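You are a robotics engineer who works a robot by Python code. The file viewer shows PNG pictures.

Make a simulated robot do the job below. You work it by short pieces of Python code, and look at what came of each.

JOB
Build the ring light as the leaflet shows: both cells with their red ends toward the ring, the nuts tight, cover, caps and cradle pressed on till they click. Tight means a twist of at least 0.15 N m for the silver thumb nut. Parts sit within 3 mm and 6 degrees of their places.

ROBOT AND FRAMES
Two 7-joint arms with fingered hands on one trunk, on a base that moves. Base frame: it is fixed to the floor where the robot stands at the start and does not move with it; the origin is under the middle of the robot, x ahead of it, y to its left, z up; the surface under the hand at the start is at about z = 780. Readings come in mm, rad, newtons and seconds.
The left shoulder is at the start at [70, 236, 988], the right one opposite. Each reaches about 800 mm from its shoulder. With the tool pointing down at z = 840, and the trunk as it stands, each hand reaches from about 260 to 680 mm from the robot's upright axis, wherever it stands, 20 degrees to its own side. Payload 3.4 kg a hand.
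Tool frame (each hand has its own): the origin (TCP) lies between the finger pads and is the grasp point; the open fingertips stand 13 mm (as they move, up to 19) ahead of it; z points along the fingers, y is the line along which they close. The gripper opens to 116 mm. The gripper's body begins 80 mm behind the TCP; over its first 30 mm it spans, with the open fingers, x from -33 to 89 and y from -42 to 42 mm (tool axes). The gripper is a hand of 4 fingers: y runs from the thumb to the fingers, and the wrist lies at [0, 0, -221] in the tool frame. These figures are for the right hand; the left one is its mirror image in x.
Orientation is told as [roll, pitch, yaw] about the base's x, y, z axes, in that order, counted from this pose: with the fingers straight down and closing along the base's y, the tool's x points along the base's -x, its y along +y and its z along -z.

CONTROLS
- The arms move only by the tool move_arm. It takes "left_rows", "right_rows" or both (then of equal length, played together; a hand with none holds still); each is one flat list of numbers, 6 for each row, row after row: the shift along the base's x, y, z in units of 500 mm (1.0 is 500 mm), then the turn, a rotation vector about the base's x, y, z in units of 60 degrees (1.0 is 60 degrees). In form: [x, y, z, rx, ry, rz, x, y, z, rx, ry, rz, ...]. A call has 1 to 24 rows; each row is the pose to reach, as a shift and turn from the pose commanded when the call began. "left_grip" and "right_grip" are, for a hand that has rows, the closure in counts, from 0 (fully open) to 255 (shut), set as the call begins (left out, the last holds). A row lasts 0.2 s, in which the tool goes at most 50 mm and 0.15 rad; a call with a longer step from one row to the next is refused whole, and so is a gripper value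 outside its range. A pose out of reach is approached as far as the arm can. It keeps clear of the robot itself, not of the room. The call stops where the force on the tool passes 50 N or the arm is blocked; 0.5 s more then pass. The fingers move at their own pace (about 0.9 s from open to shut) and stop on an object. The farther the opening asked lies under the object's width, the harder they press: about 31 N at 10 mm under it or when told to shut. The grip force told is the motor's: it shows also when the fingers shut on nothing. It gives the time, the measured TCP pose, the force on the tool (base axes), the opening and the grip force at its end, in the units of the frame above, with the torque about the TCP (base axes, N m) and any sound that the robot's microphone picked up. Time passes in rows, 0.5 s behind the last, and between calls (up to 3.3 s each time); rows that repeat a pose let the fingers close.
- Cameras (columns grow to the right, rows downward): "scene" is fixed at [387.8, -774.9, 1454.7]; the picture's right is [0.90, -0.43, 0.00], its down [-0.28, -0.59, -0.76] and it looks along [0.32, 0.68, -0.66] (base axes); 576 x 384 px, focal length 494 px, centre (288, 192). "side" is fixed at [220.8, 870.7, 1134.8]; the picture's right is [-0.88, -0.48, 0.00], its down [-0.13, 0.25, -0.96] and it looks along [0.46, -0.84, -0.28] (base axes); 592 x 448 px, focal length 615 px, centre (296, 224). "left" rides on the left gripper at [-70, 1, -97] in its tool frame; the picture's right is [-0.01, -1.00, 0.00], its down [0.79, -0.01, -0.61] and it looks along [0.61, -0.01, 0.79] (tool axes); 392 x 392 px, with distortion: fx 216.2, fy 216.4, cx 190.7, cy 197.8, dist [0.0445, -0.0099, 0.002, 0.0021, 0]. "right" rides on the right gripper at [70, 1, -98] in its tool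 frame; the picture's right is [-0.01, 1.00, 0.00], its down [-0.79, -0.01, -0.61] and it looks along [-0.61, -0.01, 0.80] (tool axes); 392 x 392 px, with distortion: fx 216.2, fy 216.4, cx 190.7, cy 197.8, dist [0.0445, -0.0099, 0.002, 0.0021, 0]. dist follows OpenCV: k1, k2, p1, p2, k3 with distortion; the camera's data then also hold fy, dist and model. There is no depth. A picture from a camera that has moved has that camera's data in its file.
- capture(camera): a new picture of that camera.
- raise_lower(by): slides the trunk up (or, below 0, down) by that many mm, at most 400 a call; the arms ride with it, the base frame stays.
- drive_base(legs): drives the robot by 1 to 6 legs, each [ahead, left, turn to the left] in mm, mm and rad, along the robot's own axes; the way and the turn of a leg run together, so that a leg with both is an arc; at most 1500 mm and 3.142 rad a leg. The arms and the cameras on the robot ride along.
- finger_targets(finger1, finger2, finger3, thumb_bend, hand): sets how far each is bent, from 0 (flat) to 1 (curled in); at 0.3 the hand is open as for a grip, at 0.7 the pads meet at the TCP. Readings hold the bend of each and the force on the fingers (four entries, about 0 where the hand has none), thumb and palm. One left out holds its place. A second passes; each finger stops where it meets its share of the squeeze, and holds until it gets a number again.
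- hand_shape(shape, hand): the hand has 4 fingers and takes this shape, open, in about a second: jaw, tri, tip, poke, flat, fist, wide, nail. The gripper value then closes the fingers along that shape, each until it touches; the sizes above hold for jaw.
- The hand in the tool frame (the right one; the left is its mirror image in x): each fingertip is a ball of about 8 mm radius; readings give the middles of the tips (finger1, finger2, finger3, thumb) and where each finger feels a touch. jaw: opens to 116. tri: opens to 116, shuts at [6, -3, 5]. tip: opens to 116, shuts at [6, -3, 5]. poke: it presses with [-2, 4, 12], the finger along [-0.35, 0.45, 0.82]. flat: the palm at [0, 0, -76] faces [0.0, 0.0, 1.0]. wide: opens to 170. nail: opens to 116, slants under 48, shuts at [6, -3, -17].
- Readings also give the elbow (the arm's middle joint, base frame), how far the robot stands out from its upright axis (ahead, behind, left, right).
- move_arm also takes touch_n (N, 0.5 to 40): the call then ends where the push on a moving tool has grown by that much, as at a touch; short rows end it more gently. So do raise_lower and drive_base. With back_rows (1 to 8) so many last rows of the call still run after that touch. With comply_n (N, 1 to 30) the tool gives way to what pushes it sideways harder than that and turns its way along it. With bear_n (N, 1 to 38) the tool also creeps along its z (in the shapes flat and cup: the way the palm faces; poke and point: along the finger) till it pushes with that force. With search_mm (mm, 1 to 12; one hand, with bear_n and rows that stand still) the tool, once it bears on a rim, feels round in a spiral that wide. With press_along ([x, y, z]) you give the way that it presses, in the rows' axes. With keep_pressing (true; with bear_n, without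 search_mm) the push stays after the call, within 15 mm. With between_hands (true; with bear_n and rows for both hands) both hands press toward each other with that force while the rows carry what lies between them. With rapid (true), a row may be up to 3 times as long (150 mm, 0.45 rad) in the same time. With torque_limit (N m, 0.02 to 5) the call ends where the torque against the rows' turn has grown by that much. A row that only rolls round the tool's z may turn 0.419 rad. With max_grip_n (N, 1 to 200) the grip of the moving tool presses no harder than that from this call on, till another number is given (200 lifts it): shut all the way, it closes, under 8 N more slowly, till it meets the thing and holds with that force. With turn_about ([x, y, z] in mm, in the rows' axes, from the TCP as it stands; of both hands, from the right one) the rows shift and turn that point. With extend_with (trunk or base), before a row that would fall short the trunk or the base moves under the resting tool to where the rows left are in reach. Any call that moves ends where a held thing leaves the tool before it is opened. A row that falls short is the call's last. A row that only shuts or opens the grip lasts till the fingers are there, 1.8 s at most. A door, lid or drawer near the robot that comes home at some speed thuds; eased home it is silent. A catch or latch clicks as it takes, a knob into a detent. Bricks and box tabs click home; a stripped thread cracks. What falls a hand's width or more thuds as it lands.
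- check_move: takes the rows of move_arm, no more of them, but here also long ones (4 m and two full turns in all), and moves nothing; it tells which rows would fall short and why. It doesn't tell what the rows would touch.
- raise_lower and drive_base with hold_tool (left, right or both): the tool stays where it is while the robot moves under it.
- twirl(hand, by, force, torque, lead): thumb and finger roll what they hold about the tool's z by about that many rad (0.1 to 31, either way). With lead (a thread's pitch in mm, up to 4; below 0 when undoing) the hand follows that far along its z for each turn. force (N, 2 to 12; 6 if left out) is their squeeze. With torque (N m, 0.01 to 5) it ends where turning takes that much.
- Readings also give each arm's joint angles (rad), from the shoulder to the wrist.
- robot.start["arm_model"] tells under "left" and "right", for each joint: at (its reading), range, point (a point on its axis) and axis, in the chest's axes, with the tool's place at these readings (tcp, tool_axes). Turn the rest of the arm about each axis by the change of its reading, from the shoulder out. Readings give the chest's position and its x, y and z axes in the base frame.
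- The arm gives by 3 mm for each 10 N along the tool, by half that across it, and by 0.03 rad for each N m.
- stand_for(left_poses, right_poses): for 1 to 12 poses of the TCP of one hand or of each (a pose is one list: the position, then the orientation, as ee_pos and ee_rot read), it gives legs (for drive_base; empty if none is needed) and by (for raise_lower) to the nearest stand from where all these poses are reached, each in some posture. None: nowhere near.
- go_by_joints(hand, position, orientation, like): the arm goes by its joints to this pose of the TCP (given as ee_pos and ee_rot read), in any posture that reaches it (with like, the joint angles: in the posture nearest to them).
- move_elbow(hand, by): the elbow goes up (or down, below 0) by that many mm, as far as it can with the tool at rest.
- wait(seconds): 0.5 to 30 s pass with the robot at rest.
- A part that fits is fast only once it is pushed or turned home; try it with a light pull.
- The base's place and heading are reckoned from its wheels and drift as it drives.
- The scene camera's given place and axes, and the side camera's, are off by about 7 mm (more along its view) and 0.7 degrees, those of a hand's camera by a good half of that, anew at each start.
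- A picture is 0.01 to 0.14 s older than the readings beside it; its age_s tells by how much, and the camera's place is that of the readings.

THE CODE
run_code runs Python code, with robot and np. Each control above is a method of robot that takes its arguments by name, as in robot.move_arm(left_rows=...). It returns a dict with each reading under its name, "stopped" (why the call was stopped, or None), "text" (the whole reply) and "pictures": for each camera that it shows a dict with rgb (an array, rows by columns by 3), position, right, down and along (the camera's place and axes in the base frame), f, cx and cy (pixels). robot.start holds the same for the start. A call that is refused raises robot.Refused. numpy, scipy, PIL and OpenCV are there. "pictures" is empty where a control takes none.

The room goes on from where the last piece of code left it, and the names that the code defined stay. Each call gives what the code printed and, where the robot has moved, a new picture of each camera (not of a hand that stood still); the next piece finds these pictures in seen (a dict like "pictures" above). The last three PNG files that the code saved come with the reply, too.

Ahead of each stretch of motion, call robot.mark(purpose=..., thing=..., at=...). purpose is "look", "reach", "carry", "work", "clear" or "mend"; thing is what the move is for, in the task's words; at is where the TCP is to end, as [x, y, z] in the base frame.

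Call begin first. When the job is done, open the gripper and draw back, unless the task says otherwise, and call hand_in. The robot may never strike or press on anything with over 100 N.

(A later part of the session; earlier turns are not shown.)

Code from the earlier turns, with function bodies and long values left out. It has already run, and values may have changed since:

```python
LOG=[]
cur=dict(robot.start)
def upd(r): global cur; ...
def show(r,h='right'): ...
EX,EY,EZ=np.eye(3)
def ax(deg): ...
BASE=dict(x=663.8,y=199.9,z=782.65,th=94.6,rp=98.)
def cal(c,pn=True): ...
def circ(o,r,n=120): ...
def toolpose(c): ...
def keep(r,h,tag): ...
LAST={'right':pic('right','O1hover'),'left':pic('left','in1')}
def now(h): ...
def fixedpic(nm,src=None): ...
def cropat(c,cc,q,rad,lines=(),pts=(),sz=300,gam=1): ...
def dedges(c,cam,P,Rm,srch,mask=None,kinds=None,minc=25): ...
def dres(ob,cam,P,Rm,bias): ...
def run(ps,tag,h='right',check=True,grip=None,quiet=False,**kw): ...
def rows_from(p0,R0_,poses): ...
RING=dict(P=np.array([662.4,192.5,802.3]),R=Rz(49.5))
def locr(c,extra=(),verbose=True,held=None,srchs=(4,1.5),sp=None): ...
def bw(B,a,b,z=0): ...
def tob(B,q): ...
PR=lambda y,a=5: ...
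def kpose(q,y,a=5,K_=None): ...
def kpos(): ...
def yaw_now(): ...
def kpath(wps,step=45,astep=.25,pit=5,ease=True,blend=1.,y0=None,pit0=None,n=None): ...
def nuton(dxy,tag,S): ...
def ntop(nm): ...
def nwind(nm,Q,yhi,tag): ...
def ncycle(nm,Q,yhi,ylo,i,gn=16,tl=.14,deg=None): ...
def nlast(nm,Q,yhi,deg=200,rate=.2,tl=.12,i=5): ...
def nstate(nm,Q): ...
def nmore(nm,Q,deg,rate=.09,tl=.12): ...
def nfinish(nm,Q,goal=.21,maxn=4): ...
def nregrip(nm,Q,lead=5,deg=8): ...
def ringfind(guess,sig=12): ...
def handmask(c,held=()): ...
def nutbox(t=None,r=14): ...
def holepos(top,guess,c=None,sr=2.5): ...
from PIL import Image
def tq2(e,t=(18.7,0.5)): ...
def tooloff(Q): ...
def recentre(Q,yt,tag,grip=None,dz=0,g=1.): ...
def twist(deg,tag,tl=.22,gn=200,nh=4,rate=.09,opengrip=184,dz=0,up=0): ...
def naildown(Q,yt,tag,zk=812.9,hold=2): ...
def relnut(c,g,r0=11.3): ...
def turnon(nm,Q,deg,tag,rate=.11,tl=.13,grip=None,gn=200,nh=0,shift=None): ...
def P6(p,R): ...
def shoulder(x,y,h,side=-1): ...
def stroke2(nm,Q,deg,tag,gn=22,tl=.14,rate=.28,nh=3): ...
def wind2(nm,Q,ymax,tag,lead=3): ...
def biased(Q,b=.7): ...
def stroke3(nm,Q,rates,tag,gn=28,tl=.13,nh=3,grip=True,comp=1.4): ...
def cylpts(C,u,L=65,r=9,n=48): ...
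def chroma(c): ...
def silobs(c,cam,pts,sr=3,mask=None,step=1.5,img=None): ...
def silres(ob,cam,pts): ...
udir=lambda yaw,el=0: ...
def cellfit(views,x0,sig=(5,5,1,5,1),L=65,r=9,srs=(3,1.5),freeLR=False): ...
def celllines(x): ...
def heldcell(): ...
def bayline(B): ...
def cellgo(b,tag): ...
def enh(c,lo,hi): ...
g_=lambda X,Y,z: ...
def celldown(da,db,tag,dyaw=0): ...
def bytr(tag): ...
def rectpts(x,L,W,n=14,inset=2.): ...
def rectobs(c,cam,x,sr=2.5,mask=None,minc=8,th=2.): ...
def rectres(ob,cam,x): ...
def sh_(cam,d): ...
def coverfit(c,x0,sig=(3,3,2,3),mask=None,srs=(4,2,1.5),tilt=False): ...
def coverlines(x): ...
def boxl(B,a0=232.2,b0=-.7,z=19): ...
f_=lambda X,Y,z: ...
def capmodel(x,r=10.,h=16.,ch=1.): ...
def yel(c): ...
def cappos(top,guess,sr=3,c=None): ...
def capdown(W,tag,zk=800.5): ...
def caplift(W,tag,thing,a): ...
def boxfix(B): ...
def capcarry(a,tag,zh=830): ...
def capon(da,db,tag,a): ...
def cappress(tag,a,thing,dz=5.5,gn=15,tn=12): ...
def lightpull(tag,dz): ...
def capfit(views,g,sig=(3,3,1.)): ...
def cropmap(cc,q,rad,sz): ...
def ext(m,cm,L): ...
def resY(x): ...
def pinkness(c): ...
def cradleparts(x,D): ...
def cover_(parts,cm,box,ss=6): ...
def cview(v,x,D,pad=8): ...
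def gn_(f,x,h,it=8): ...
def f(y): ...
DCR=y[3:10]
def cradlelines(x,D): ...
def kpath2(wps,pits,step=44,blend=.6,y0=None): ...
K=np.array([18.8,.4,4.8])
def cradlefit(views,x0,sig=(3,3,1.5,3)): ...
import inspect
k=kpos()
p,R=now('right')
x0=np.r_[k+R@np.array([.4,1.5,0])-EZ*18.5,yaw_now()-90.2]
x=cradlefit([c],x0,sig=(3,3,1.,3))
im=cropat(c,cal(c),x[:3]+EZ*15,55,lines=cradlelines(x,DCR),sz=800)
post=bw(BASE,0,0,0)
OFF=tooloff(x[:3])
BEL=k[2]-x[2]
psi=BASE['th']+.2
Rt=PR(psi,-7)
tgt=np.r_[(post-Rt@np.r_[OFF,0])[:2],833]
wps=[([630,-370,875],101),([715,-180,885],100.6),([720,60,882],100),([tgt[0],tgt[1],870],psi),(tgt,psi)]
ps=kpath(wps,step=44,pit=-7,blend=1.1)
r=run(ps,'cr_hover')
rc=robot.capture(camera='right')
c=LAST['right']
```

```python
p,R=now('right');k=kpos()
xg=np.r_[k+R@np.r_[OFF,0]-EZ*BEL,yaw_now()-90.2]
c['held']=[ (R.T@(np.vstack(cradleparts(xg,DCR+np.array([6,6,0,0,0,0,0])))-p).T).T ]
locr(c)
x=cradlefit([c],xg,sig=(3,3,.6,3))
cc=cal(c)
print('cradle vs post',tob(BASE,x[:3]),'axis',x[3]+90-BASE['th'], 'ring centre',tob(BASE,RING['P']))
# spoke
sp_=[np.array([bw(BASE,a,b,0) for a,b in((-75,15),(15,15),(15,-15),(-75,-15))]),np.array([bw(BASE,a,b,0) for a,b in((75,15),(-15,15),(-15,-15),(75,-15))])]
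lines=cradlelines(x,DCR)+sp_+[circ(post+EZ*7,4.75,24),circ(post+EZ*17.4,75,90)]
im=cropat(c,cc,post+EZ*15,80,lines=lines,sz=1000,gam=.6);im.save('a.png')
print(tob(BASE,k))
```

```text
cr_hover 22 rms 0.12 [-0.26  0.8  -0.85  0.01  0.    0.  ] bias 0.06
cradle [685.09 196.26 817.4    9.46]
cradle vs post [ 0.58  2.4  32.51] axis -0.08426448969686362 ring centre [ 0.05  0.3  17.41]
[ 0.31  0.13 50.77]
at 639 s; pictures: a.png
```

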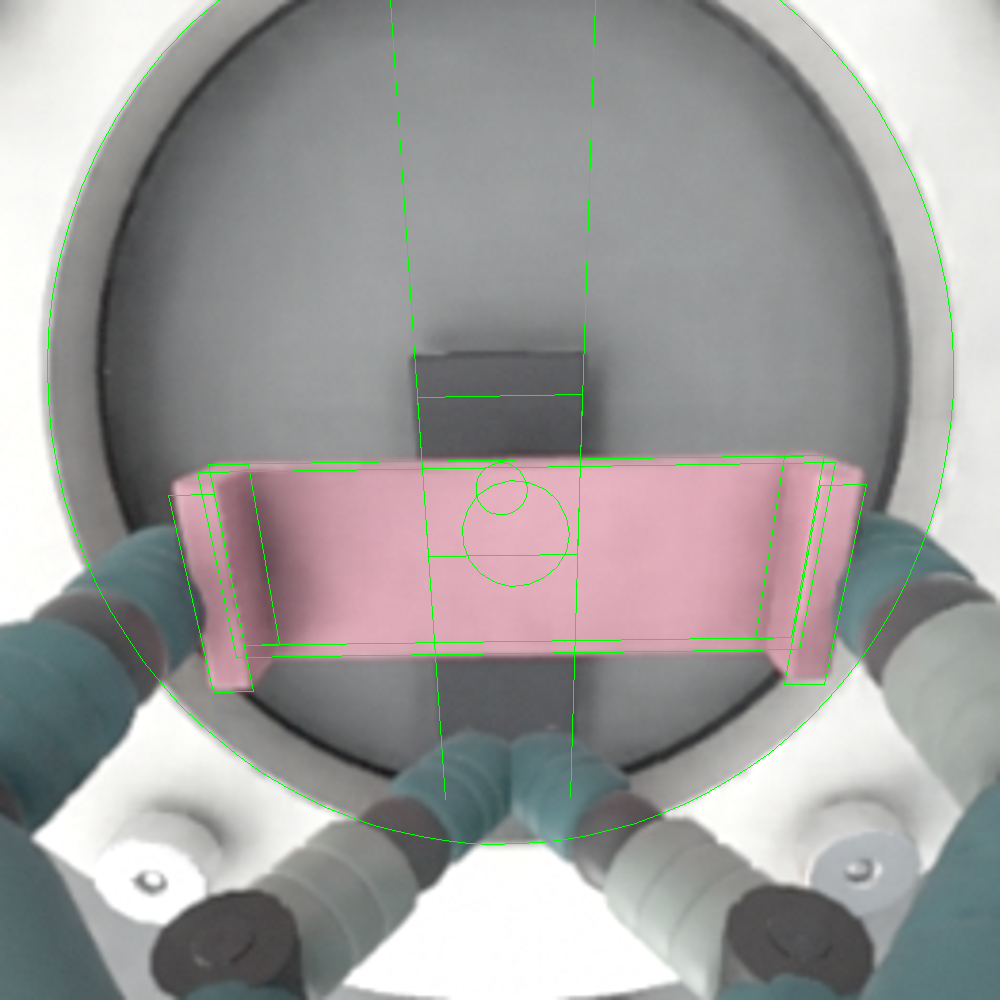

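```python
e1,e2=ax(BASE['th'])
d=tob(BASE,x[:3]);k=kpos()
k1=k-e1*d[0]-e2*d[1];yy=yaw_now()+.08
dz=[6,13,18,21.5,24,26,28,30,32,34,36,38]
fr=[.55,.95,1,1,1,1,1,1,1,1,1,1]
ps=[kpose(k+(k1-k)*f_-EZ*z_,yy,-6.9) for z_,f_ in zip(dz,fr)]
robot.mark(purpose='work',thing='cradle',at=[float(v) for v in kpose(k1-EZ*32.5,yy,-6.9)[0]])
r=run(ps,'cr_press',touch_n=12,max_grip_n=14,grip=255)
print(r.get('heard'),cur['right_finger forces'],tob(BASE,kpos()),yaw_now())
```

```text
t 642.3 stopped stopped in row 12 (right hand): the force on the tool changed by as much as was asked; the commanded pose now lies on the row's line, as far along as the tool got | pos [684.7, 216.0, 807.1] rot [-0.23  7.1  99.64] F [0.8, 3.1, 3.5] M [-0.09, 0.11, -0.01] gap 49.0 grip 13.7
{'right_touch': [[19.2, 45.1, 5.2], None, None, [17.6, -40.6, 3.1]], "right joints allow a turn about the tool's z of": [1.571, -4.538], 'heard': 'snap', 'stopped in row 12 (right hand)': "the force on the tool changed by as much as was asked; the commanded pose now lies on the row's line, as far along as the tool got"}
snap [13.9, 0.0, 0.1, 0.0, 15.2, 0.0] [ 0.53 -3.6  17.87] 99.65634598334795
at 642 s; pictures: scene, right, side
```

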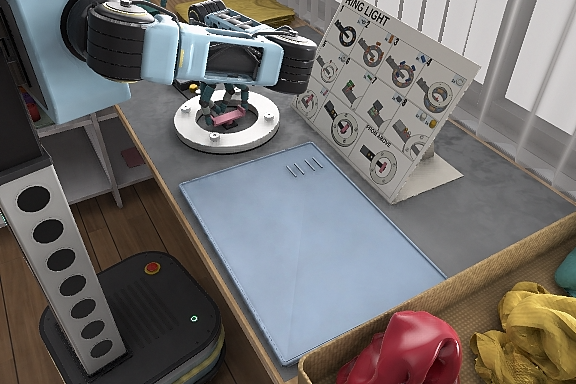

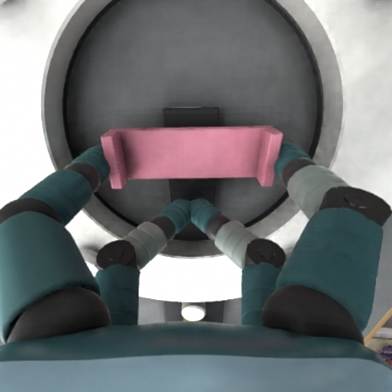

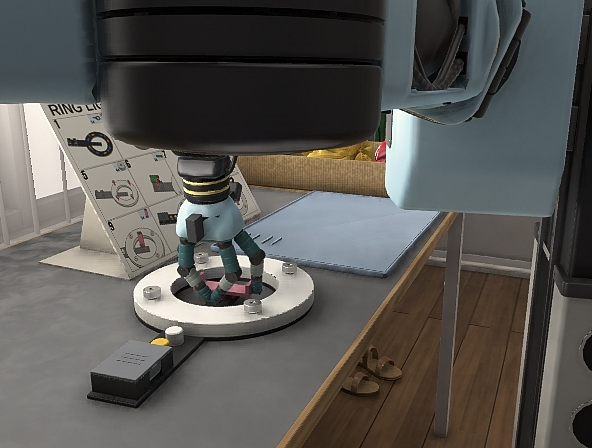

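```python
def crcheck(c):
    p,R=toolpose(c);k=p+R@K
    xg=np.r_[post[:2],BASE['z'],BASE['th']-90]
    c['held']=[ (R.T@(np.vstack(cradleparts(xg,DCR+np.array([8,8,0,0,0,0,0])))-p).T).T ]
    locr(c);x=cradlefit([c],xg,sig=(3,3,2,3));print('cradle vs post',tob(BASE,x[:3]),'axis',x[3]+90-BASE['th']);return x
x=crcheck(LAST['right'])
robot.mark(purpose='work',thing='cradle',at=[float(v) for v in now('right')[0]+EZ*3.5])
r=lightpull('cr_pull',3.5)
x=crcheck(LAST['right']);print(cur['right_finger forces'])
```

```text
cr_press 16 rms 0.13 [-1.28  0.04  0.32  0.    0.01  0.  ] bias 0.04
cradle [688.28 196.64 784.98   9.72]
cradle vs post [ 0.42 -0.81  0.09] axis 0.17284588035457205
t 643.2 stopped None | pos [685.3, 214.9, 807.6] rot [-0.06  7.05 99.64] F [-0.7, 1.5, -5.8] M [0.13, 0.02, -0.04] gap 49.0 grip 14.2
{'right_mean force': [-0.64, 0.99, -5.8]} [-0.69 -2.61 19.81]
cr_pull 16 rms 0.11 [-0.37  0.05  0.16  0.    0.    0.  ] bias 0.05
cradle [688.25 195.12 785.97   9.62]
cradle vs post [-1.07 -0.52  1.08] axis 0.06778172356716539
[14.4, 0.0, 0.0, 0.0, 14.1, 0.1]
at 643 s; pictures: scene, side
```

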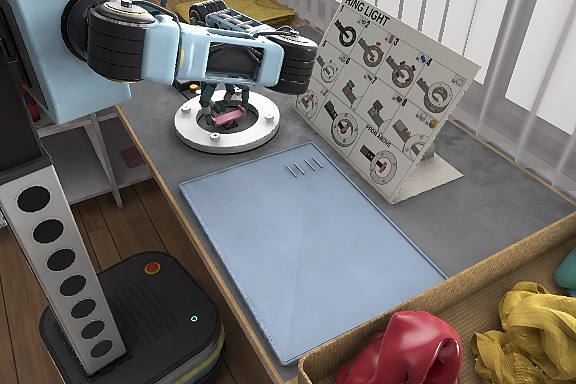

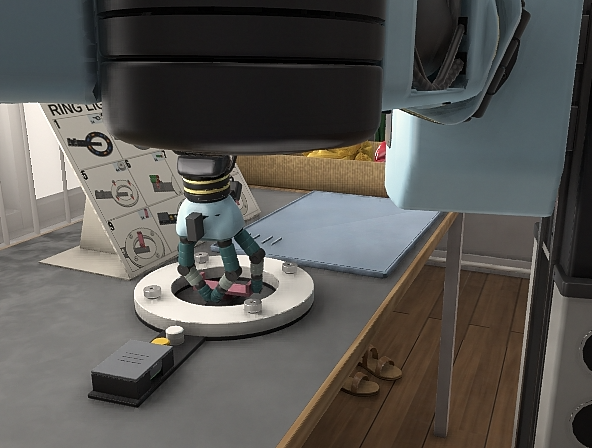

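```python
print([k_ for k_ in cur.keys()])
print({k_:v for k_,v in cur.items() if 'bend' in k_ or k_ in('right_fingertips','right_touch')})
ks=set()
for l in LOG: ks|=set(l.keys())
print([k_ for k_ in ks if 'bend' in k_ or 'finger' in k_])
print(cur['text'][:2500])
p,R=now('right')
for t in cur['right_fingertips']:print(tob(BASE,p+R@np.array(t)))
for g in (88,92,97):
    print(g,[np.round([np.hypot(*tob(BASE,p+R@np.array([xx,s*(g/2+8),5]))[:2])+8,tob(BASE,p+R@np.array([xx,s*(g/2+8),5]))[2]],1) for xx in(19,-19) for s in(1,-1)])
```

```text
['stopped', 'text', 't', 'left_ee_pos', 'left_ee_rot', 'left_contact_force', 'left_moment', 'left_finger_gap', 'left_gripper_force', 'left_shape', 'left_bend', 'left_finger forces', 'left_fingertips', 'left_joint angles', 'left_elbow', 'right_ee_pos', 'right_ee_rot', 'right_contact_force', 'right_moment', 'right_finger_gap', 'right_gripper_force', 'right_shape', 'right_bend', 'right_finger forces', 'right_fingertips', 'right_joint angles', 'right_elbow', 'trunk travel left (down, up)', 'robot x, y, heading', 'stands out', 'chest position', 'chest axes', 'pictures', 'arm_model', "left joints allow a turn about the tool's z of", "right joints allow a turn about the tool's z of", 'right_touch', 'stopped in row 9 (right hand)', 'left_mean force', 'right_mean force', 'stopped in row 7 (right hand)', 'stopped in row 4 (right hand)', 'stopped in row 6 (right hand)', 'stopped in row 8 (right hand)', 'stopped in row 12 (right hand)', 'stopped in row 5 (right hand)', 'stopped in row 10 (right hand)', 'stopped in row 13 (right hand)', 'stopped in row 22 (right hand)', 'left_touch', 'stopped in row 19 (right hand)', 'stopped in row 23 (right hand)', 'stopped in row 3 (right hand)', 'stopped in row 11 (right hand)', 'stopped in row 15 (right hand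)', 'heard', 'stopped in row 14 (right hand)']
{'left_bend': [0.48, 0.48, 0.48, 0.48], 'right_bend': [0.41, 0.71, 0.72, 0.46], 'right_fingertips': [[19.2, 51.4, 5.5], [-19.0, 7.2, 4.4], [-19.2, -3.7, 4.2], [17.3, -45.3, 4.0]], 'right_touch': [[19.4, 44.7, 5.2], None, None, [17.5, -41.3, 3.9]]}
['right_finger_gap', 'right_bend', 'right_fingertips', 'left_finger_gap', 'right_finger forces', 'left_finger forces', 'left_bend', 'left_fingertips']
t: 643.2
left_ee_pos: [640.2, 687.3, 920.0]
left_ee_rot: [-0.004, -0.001, 1.222]
left_contact_force: [0.9, -0.1, 0.8]
left_mean force: [-0.19, -0.18, -0.28]
left_moment: [0.02, 0.02, -0.04]
left_finger_gap: 64.2
left_gripper_force: 0.0
left_shape: jaw
left_bend: [0.48, 0.48, 0.48, 0.48]
left_finger forces: [0.1, 0.1, 0.0, 0.0, 0.1, 0.1]
left_fingertips: [[-18.5, 39.9, 4.9], [18.3, 40.0, 4.5], [19.2, -41.3, 4.8], [-17.5, -40.1, 3.9]]
left_joint angles: [1.937, 1.44, -1.93, 1.784, -1.527, 1.559, -0.271]
left_elbow: [332.9, 679.9, 1143.7]
right_ee_pos: [685.3, 214.9, 807.6]
right_ee_rot: [-0.001, 0.123, 1.739]
right_contact_force: [-0.7, 1.5, -5.8]
right_mean force: [-0.64, 0.99, -5.8]
right_moment: [0.13, 0.02, -0.04]
right_finger_gap: 49.0
right_gripper_force: 14.2
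right_shape: jaw
right_bend: [0.41, 0.71, 0.72, 0.46]
right_finger forces: [14.4, 0.0, 0.0, 0.0, 14.1, 0.1]
right_fingertips: [[19.2, 51.4, 5.5], [-19.0, 7.2, 4.4], [-19.2, -3.7, 4.2], [17.3, -45.3, 4.0]]
right_touch: [[19.4, 44.7, 5.2], -, -, [17.5, -41.3, 3.9]]
right_joint angles: [1.255, 0.389, -1.597, 1.923, -1.892, 1.656, 1.632]
right_elbow: [720.8, -61.1, 1046.9]
right joints allow a turn about the tool's z of: [1.571, -4.538]
trunk travel left (down, up): [-638.0, 302.0]
robot x, y, heading: [330.7, 157.4, 0.256]
stands out: [503.0, 263.0, 566.0, 365.0]
chest position: [333.0, 161.7, 1130.9]
chest axes: [[0.9675, 0.2527, -0.0029], [-0.2528, 0.9675, -0.0015], [0.0025, 0.0021, 1.0]]
[-1.06 48.75 19.36]
[37.    4.56 15.8 ]
[37.22 -6.34 15.97]
[  1.01 -47.95  20.56]
88 [array([57.4, 19.8]), array([62.7, 19.8]), array([69.6, 15.2]), array([73.9, 15.2])]
92 [array([59.4, 19.8]), array([64.7, 19.8]), array([71.3, 15.2]), array([75.6, 15.2])]
97 [array([61.9, 19.8]), array([67.2, 19.8]), array([73.3, 15.2]), array([77.7, 15.2])]
at 643 s; pictures: none, as the robot has not moved
```

```python
robot.mark(purpose='clear',thing='cradle',at=[float(v) for v in now('right')[0]-EZ*2.2])
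r=upd(robot.move_arm(right_rows=[0,0,-2.2/500,0,0,0]));show(r)
r=upd(robot.finger_targets(finger1=0.36,thumb_bend=0.39,hand='right'));keep(r,'right','cr_rel');show(r)
print(r['right_fingertips'],r['right_finger forces'],r['right_bend'],r.get('heard'))
```

```text
t 643.6 stopped None | pos [685.2, 214.8, 807.3] rot [-0.17  6.93 99.64] F [0.2, 2.1, -2.4] M [0.05, 0.02, 0.01] gap 49.0 grip 14.4
t 644.7 stopped None | pos [685.0, 213.5, 806.8] rot [-0.17  7.16 99.64] F [0.3, -0.2, 0.1] M [-0.01, 0.0, -0.02] gap 96.3 grip 0.0
[[18.7, 57.0, 4.9], [-19.0, 7.2, 4.4], [-19.2, -3.7, 4.2], [18.0, -53.1, 5.1]] [0.1, 0.1, 0.0, 0.0, 0.0, 0.1] [0.36, 0.71, 0.72, 0.38] None
at 645 s; pictures: scene, right, side
```

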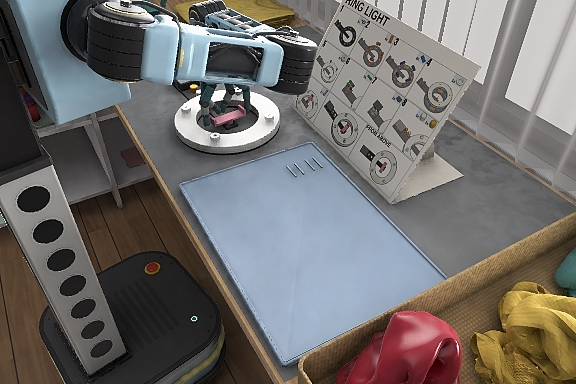

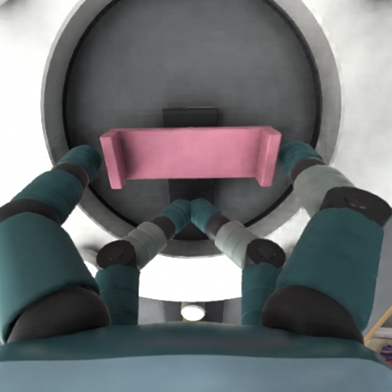

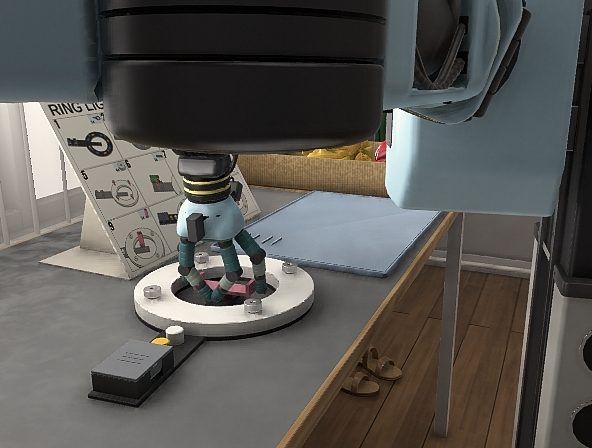

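```python
x=crcheck(LAST['right'])
k=kpos();yy=yaw_now()
tg=k+np.array([2,-18,105])
robot.mark(purpose='clear',thing='cradle',at=[float(v) for v in kpose(tg,yy,-7)[0]])
ps=[kpose(k+np.array(d_),yy,-7) for d_ in([0,0,16],[0,0,48],[1,-8,84],[2,-18,105])]
r=run(ps,'cr_up')
c=LAST['right'];Image.fromarray(c['rgb']).resize((1176,1176),Image.BICUBIC).save('a.png')
```

```text
cr_rel 16 rms 0.13 [-0.68  0.4   0.82  0.01  0.01  0.  ] bias 0.03
cradle [688.27 195.1  786.4    9.78]
cradle vs post [-1.09 -0.54  1.51] axis 0.23575057688228185
t 646.0 stopped None | pos [687.6, 194.7, 912.4] rot [-0.29  6.93 99.58] F [0.2, 0.4, 0.1] M [-0.02, 0.06, -0.01] gap 95.7 grip 0.0
{"right joints allow a turn about the tool's z of": [1.396, -4.538]}
at 646 s; pictures: scene, right, side, a.png
```

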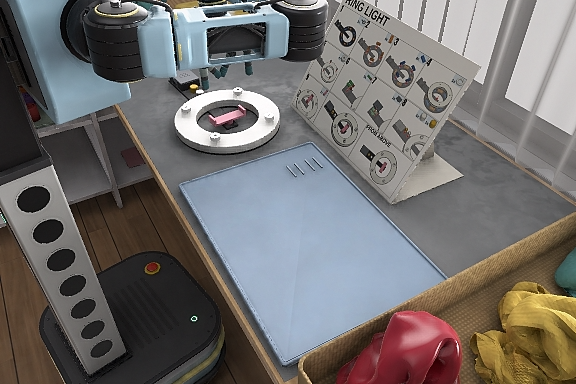

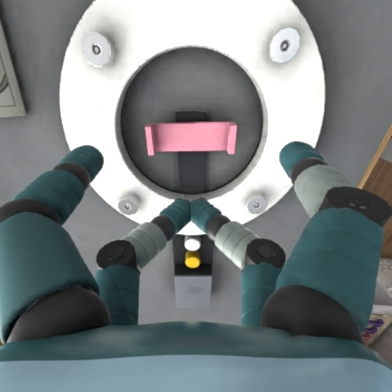

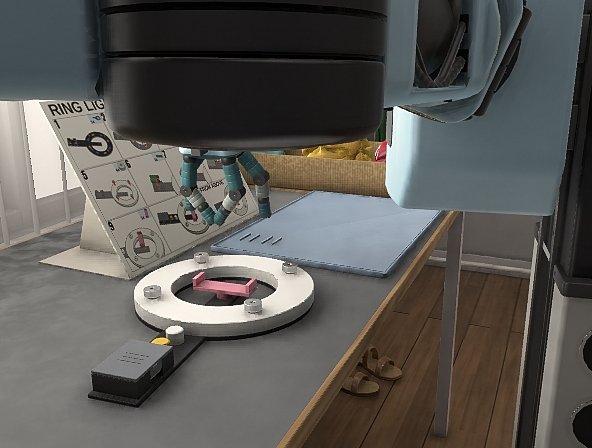

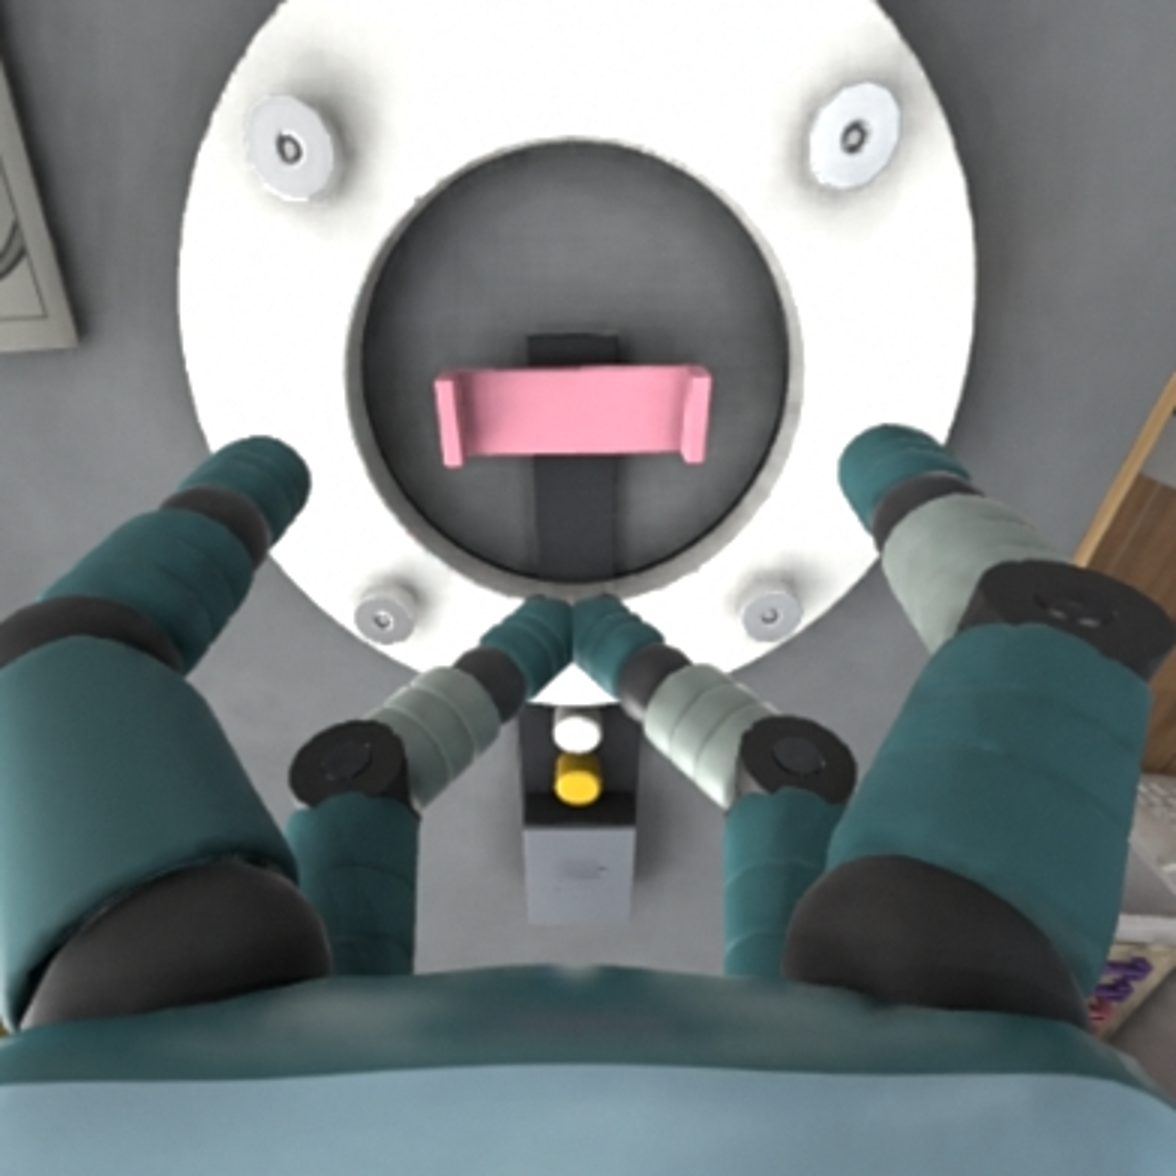

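```python
x=crcheck(LAST['right'])
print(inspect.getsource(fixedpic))
sd=fixedpic('side');sc=fixedpic('scene')
print(type(sd))
def up(rgb,box,s):
    return Image.fromarray(rgb).crop(box).resize(((box[2]-box[0])*s,(box[3]-box[1])*s),Image.LANCZOS)
S=np.mean([robot.capture(camera='side')['pictures']['side']['rgb'].astype(float) for _ in range(6)],0).astype(np.uint8)
C=np.mean([robot.capture(camera='scene')['pictures']['scene']['rgb'].astype(float) for _ in range(6)],0).astype(np.uint8)
up(S,(75,240,325,415),6).save('a.png')
up(C,(285,0,485,210),6).save('b.png')
up(S,(35,95,270,285),6).save('c.png')
```

```text
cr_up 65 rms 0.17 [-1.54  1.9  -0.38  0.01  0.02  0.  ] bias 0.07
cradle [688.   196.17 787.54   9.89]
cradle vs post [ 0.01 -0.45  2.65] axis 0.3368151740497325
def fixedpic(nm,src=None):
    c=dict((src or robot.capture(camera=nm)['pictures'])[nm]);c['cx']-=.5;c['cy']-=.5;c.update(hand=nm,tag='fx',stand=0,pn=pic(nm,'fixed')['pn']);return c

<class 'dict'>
at 646 s; pictures: a.png, b.png, c.png
```

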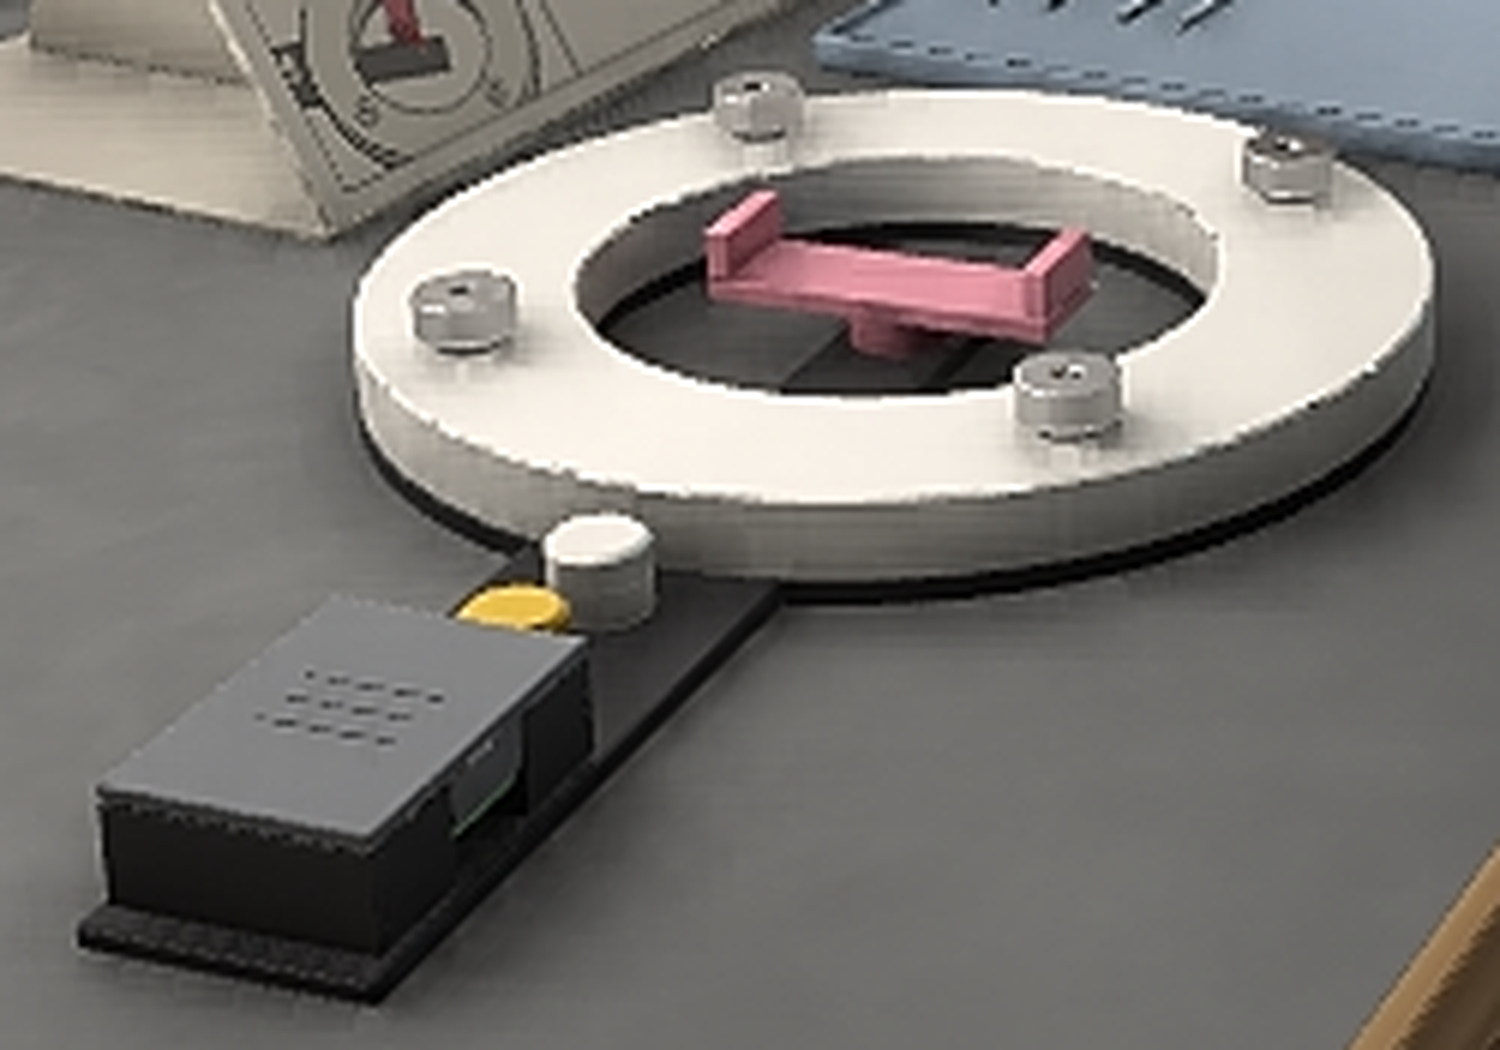

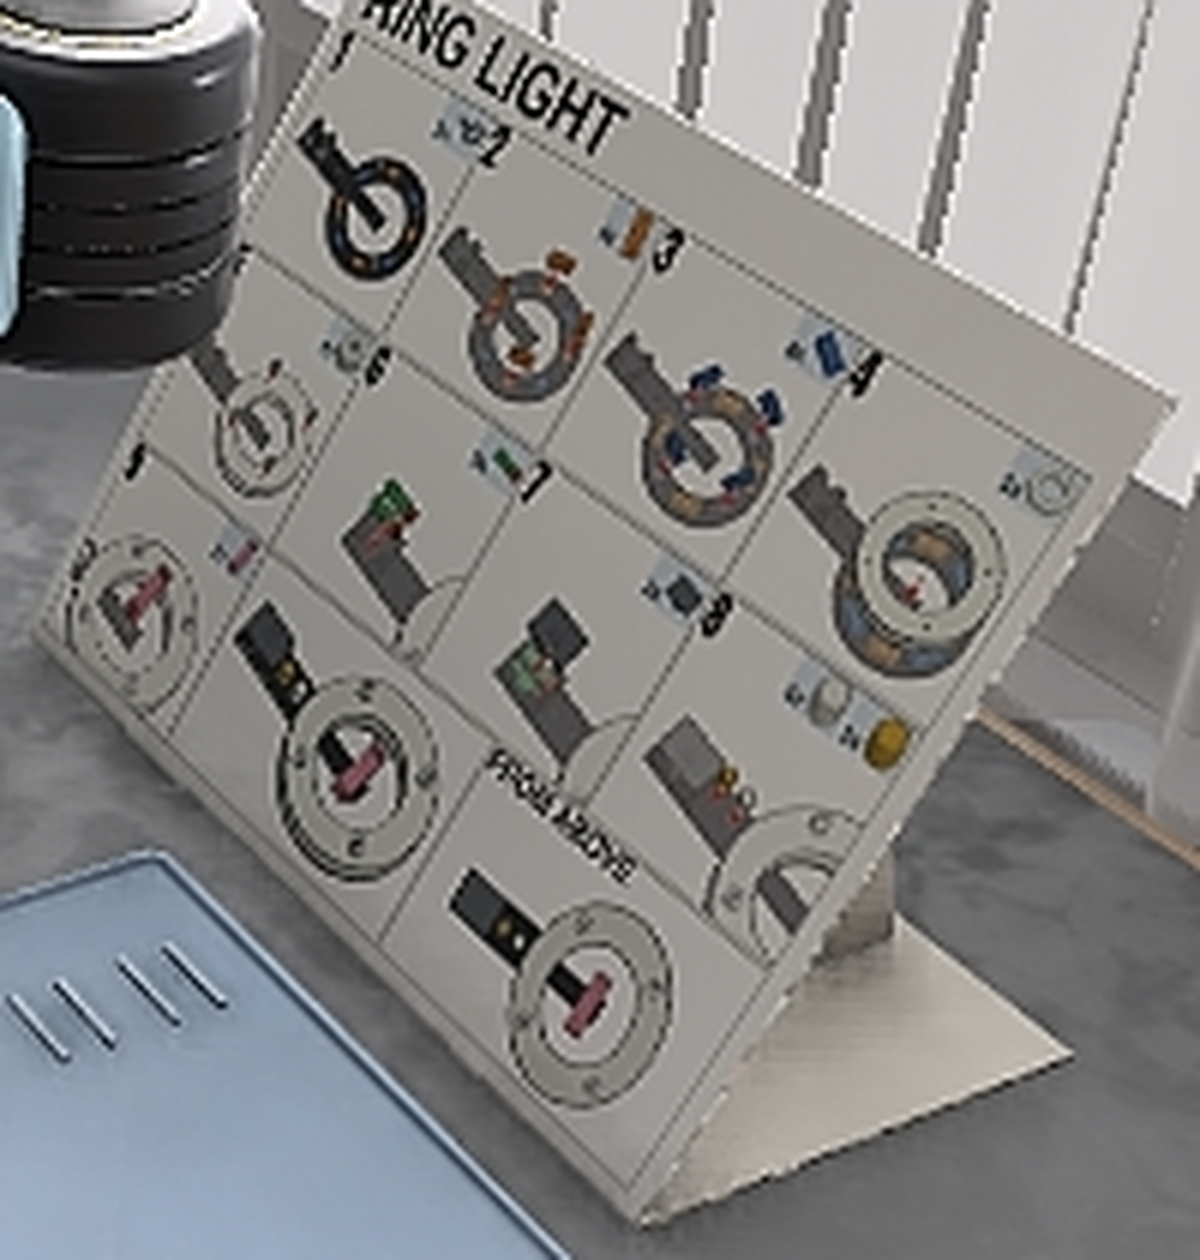

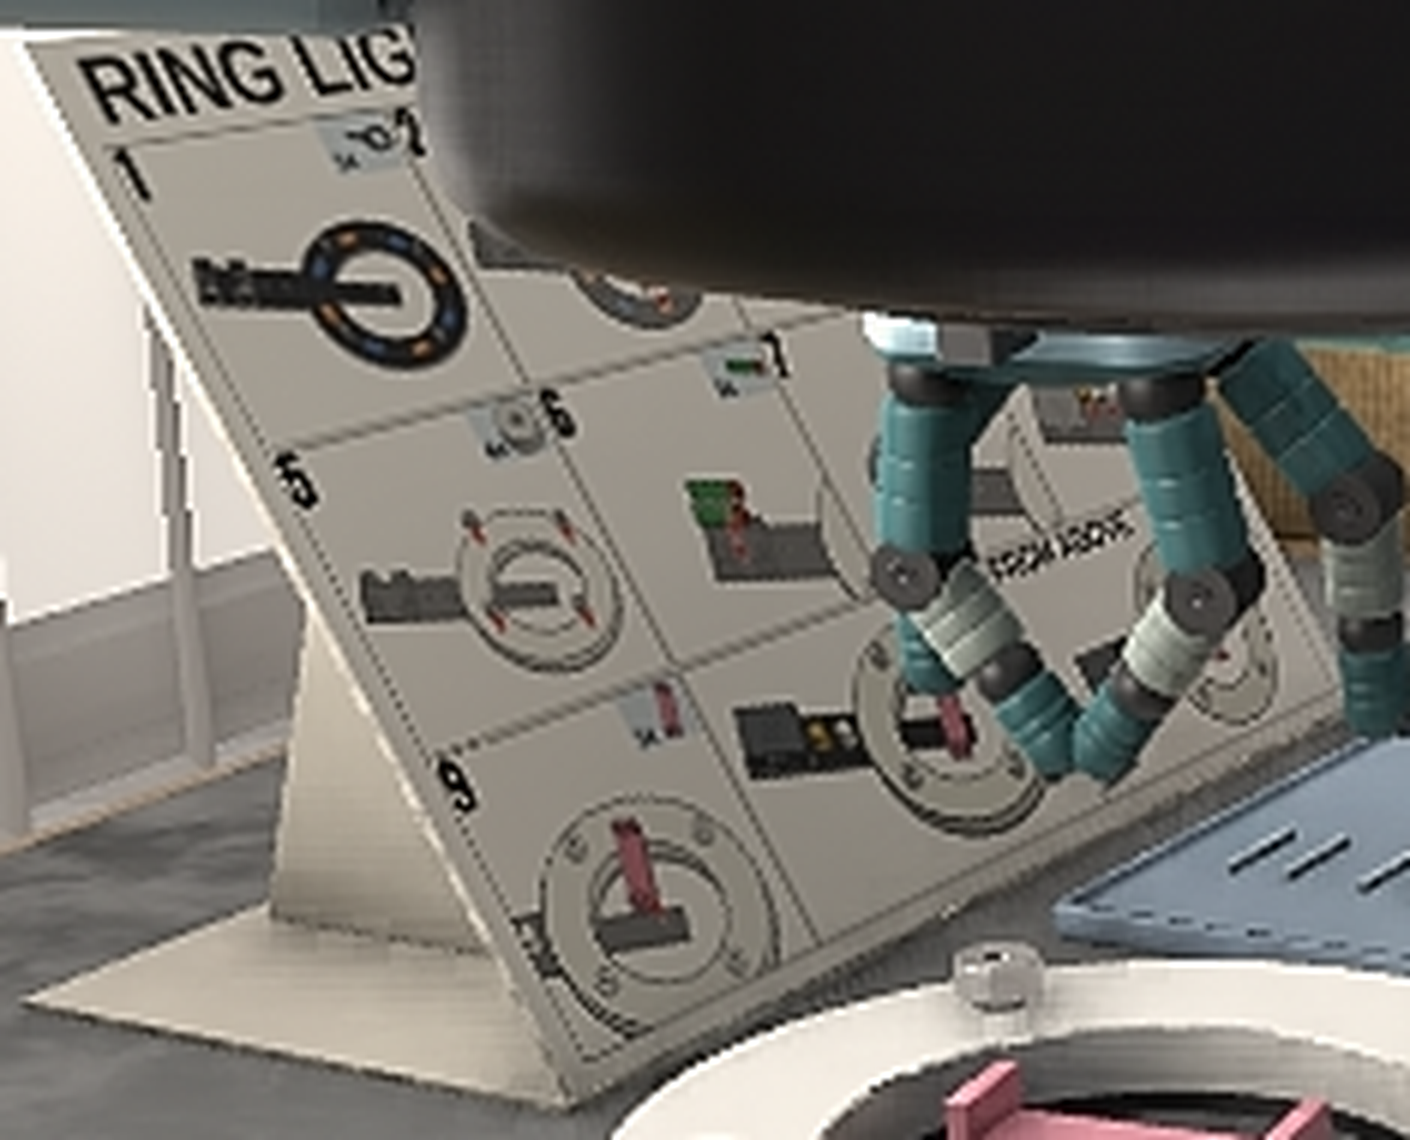

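```python
sd['rgb']=S;sc['rgb']=C
for c_ in (sd,sc):
    cc=cal(c_);ob=dedges(c_,cc,RING['P'],RING['R'],2,np.zeros(c_['rgb'].shape[:2],bool),('o','i'))
    print(len(ob),dres(ob,cc,RING['P'],RING['R'],0).mean(),dres(ob,cc,RING['P'],RING['R'],0).std())
xg=np.r_[post[:2],BASE['z'],BASE['th']-90]
for vs in ([sd,LAST['right']],[sd,sc,LAST['right']]):
    x=cradlefit(vs,xg,sig=(3,3,3,3));print(tob(BASE,x[:3]),x[3]+90-BASE['th'])
lines=cradlelines(xg,DCR)+[circ(post+EZ*17.4,75,90),np.array([bw(BASE,a,b,0) for a,b in((75,15),(-23,15),(-23,-15),(75,-15))])]
cropat(sd,cal(sd),post+EZ*12,75,lines=lines,sz=1100,gam=.7).save('a.png')
print(cur['right_ee_pos'],cur['left_ee_pos'])
p,R=now('right');k=kpos();yy=yaw_now()
for tg in ([660,90,985],[700,40,985],[640,130,1000],[690,60,960]):
    ps=kpath([(tg,yy)],step=45,pit=-7);print(tg,len(ps),robot.check_move(right_rows=rows_from(p,R,ps))['text'][:200])
```

```text
148 -0.37818148018856285 0.4209326129973821
145 0.19785617528450933 0.4352131441968145
cradle [688.09 196.52 786.31   9.88]
[ 0.34 -0.6   1.42] 0.33092527686085305
cradle [688.14 196.51 786.11   9.84]
[ 0.32 -0.65  1.22] 0.2946482411581428
[687.6, 194.7, 912.4] [639.8, 687.2, 920.0]
[660, 90, 985] 4 every row is in reach
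right fingertips at the last pose, as now bent (base frame): [[602.0, 78.0, 986.0], [645.0, 124.0, 982.0], [655.0, 126.0, 982.0], [710.0, 97.0, 986.0]]
[700, 40, 985] 5 every row is in reach
right fingertips at the last pose, as now bent (base frame): [[642.0, 28.0, 986.0], [685.0, 74.0, 982.0], [695.0, 76.0, 982.0], [750.0, 47.0, 986.0]]
[640, 130, 1000] 4 every row is in reach
right fingertips at the last pose, as now bent (base frame): [[582.0, 118.0, 1001.0], [625.0, 164.0, 997.0], [635.0, 166.0, 997.0], [690.0, 137.0, 1001.0]]
[690, 60, 960] 4 every row is in reach
right fingertips at the last pose, as now bent (base frame): [[632.0, 48.0, 961.0], [675.0, 94.0, 957.0], [685.0, 96.0, 957.0], [740.0, 67.0, 961.0]]
at 646 s; pictures: scene, side, a.png
```

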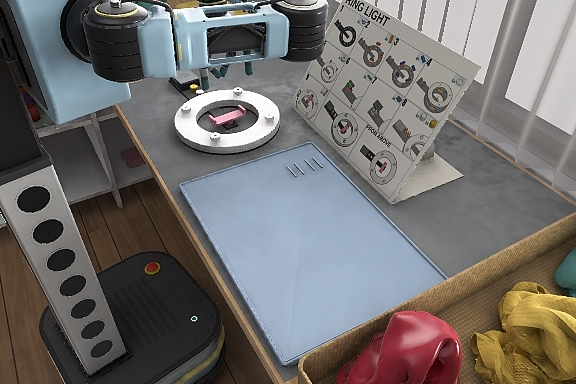

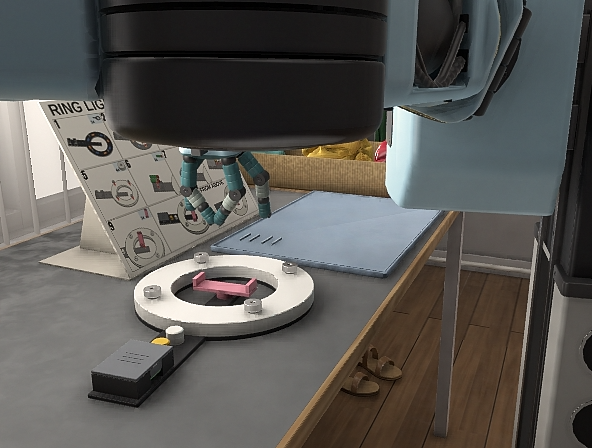

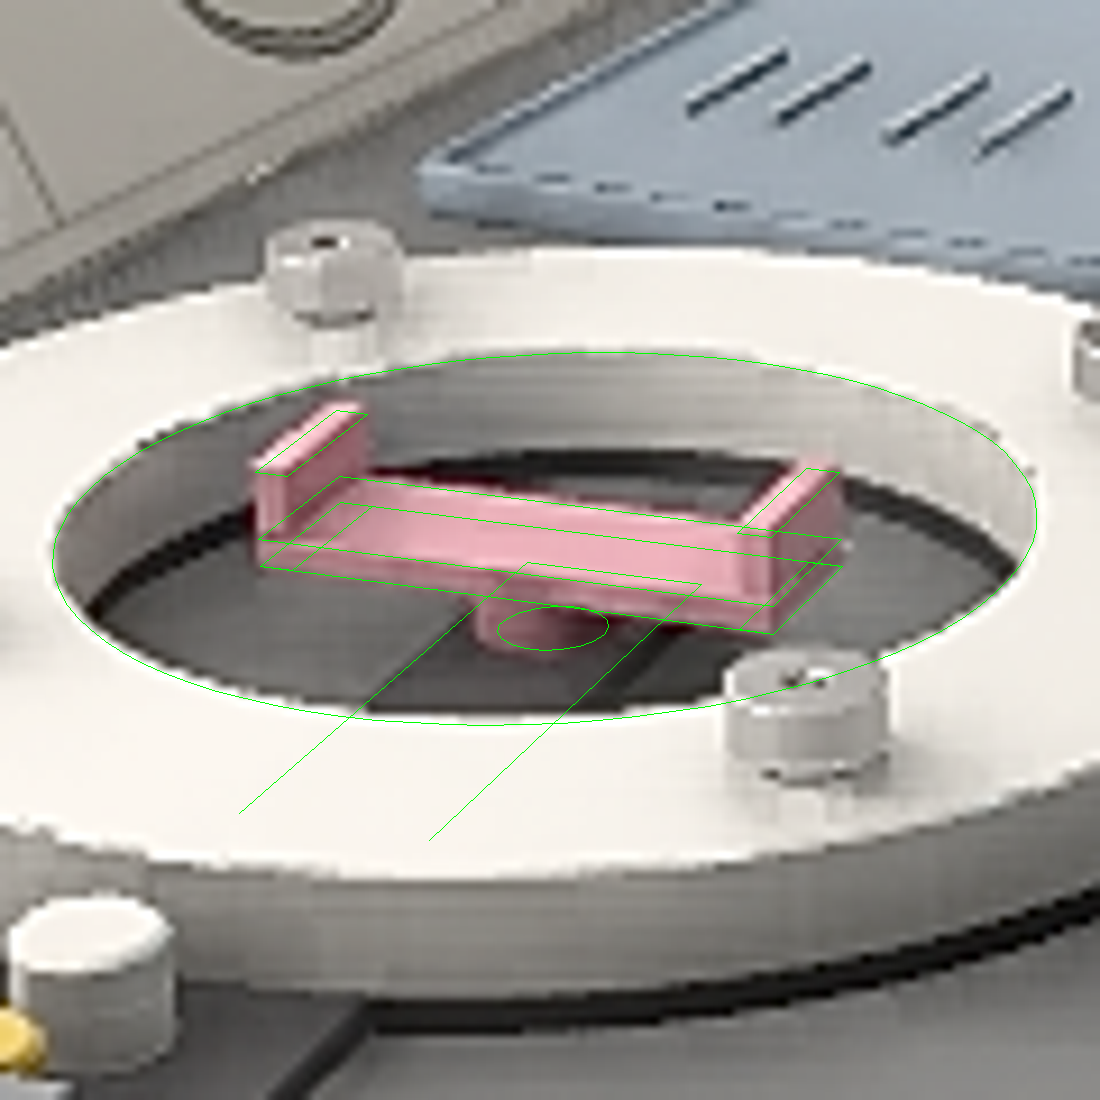

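```python
p,R=now('right');yy=yaw_now()
tg=[665,75,985]
ps=kpath([(tg,yy)],step=44,pit=-7)
robot.mark(purpose='clear',thing='ring light',at=[float(v) for v in ps[-1][0]])
rr=rows_from(p,R,ps)
print(robot.check_move(right_rows=rr,left_rows=[0.]*len(rr))['text'][:120])
r=upd(robot.move_arm(right_rows=rr,left_rows=[0.]*len(rr),right_grip=0,left_grip=0));keep(r,'right','end');show(r);show(r,'left');print(r.get('heard'))
S=robot.capture(camera='side')['pictures']['side']['rgb'];up(S,(75,240,325,415),5).save('a.png')
```

```text
every row is in reach
left fingertips at the last pose, as now bent (base frame): [[608.0, 718.0, 915.0], [595.0, 682.0,
t 647.9 stopped None | pos [657.0, 91.9, 988.9] rot [ 0.34  6.82 99.58] F [-0.7, 0.5, -0.5] M [-0.03, 0.02, 0.01] gap 115.2 grip 0.1
t 647.9 stopped None | pos [638.7, 686.0, 919.4] rot [-0.23 -0.06 70.02] F [0.5, 0.0, -0.3] M [0.02, 0.0, 0.01] gap 115.6 grip 0.0
None
at 648 s; pictures: scene, right, left, side, a.png
```

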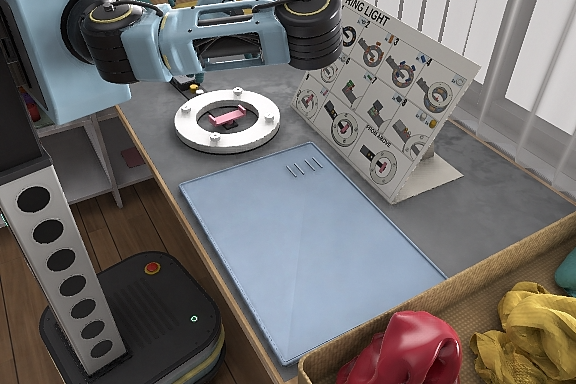

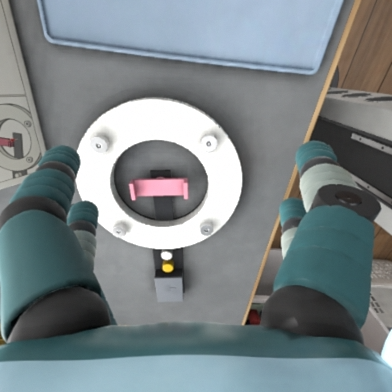

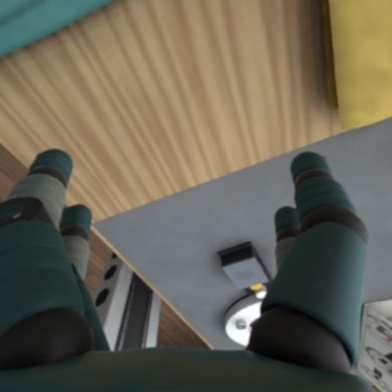

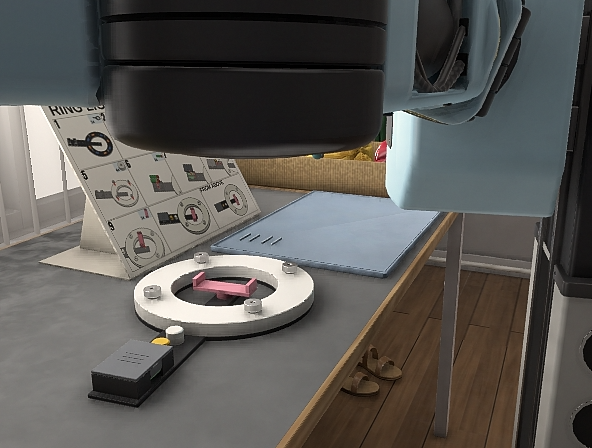

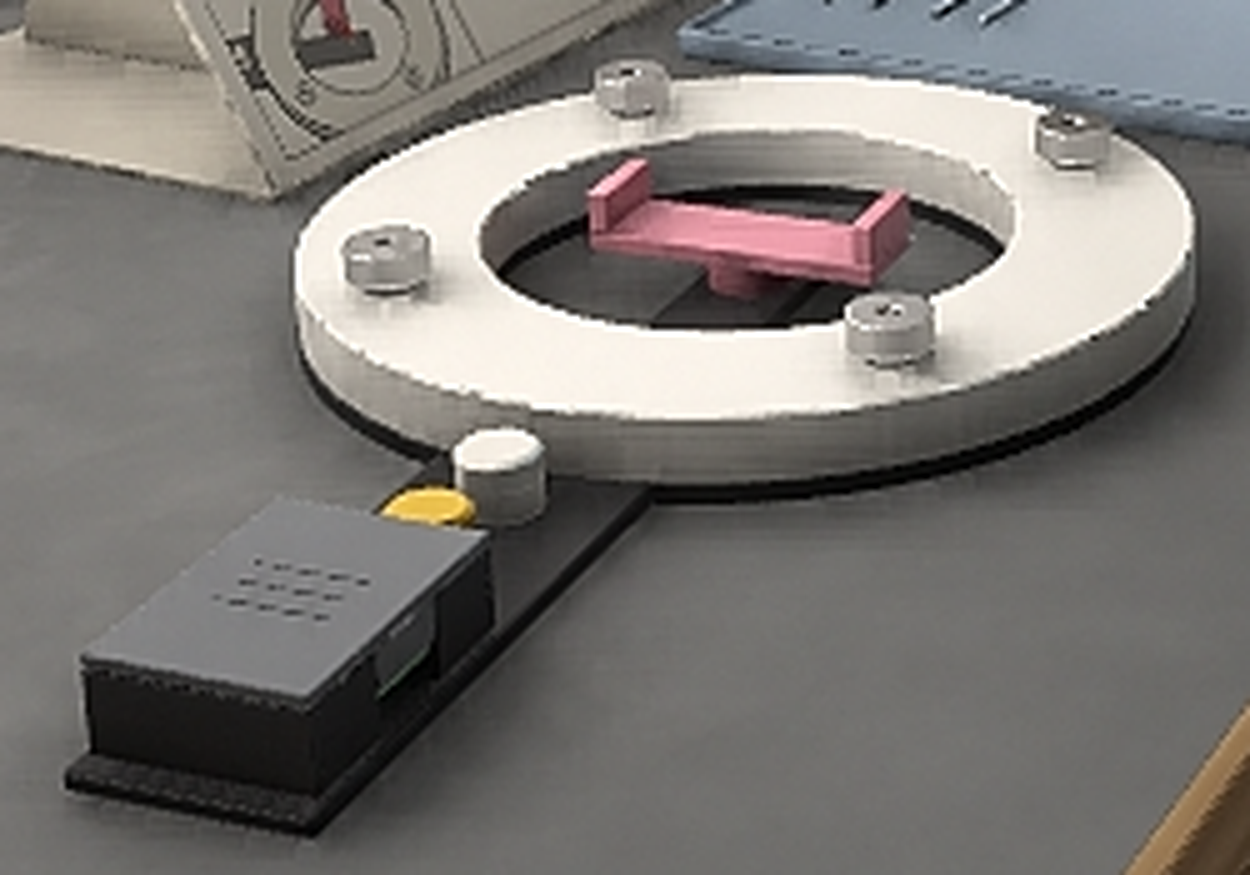

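Request:
hand_in()

```text
Handed in.
```

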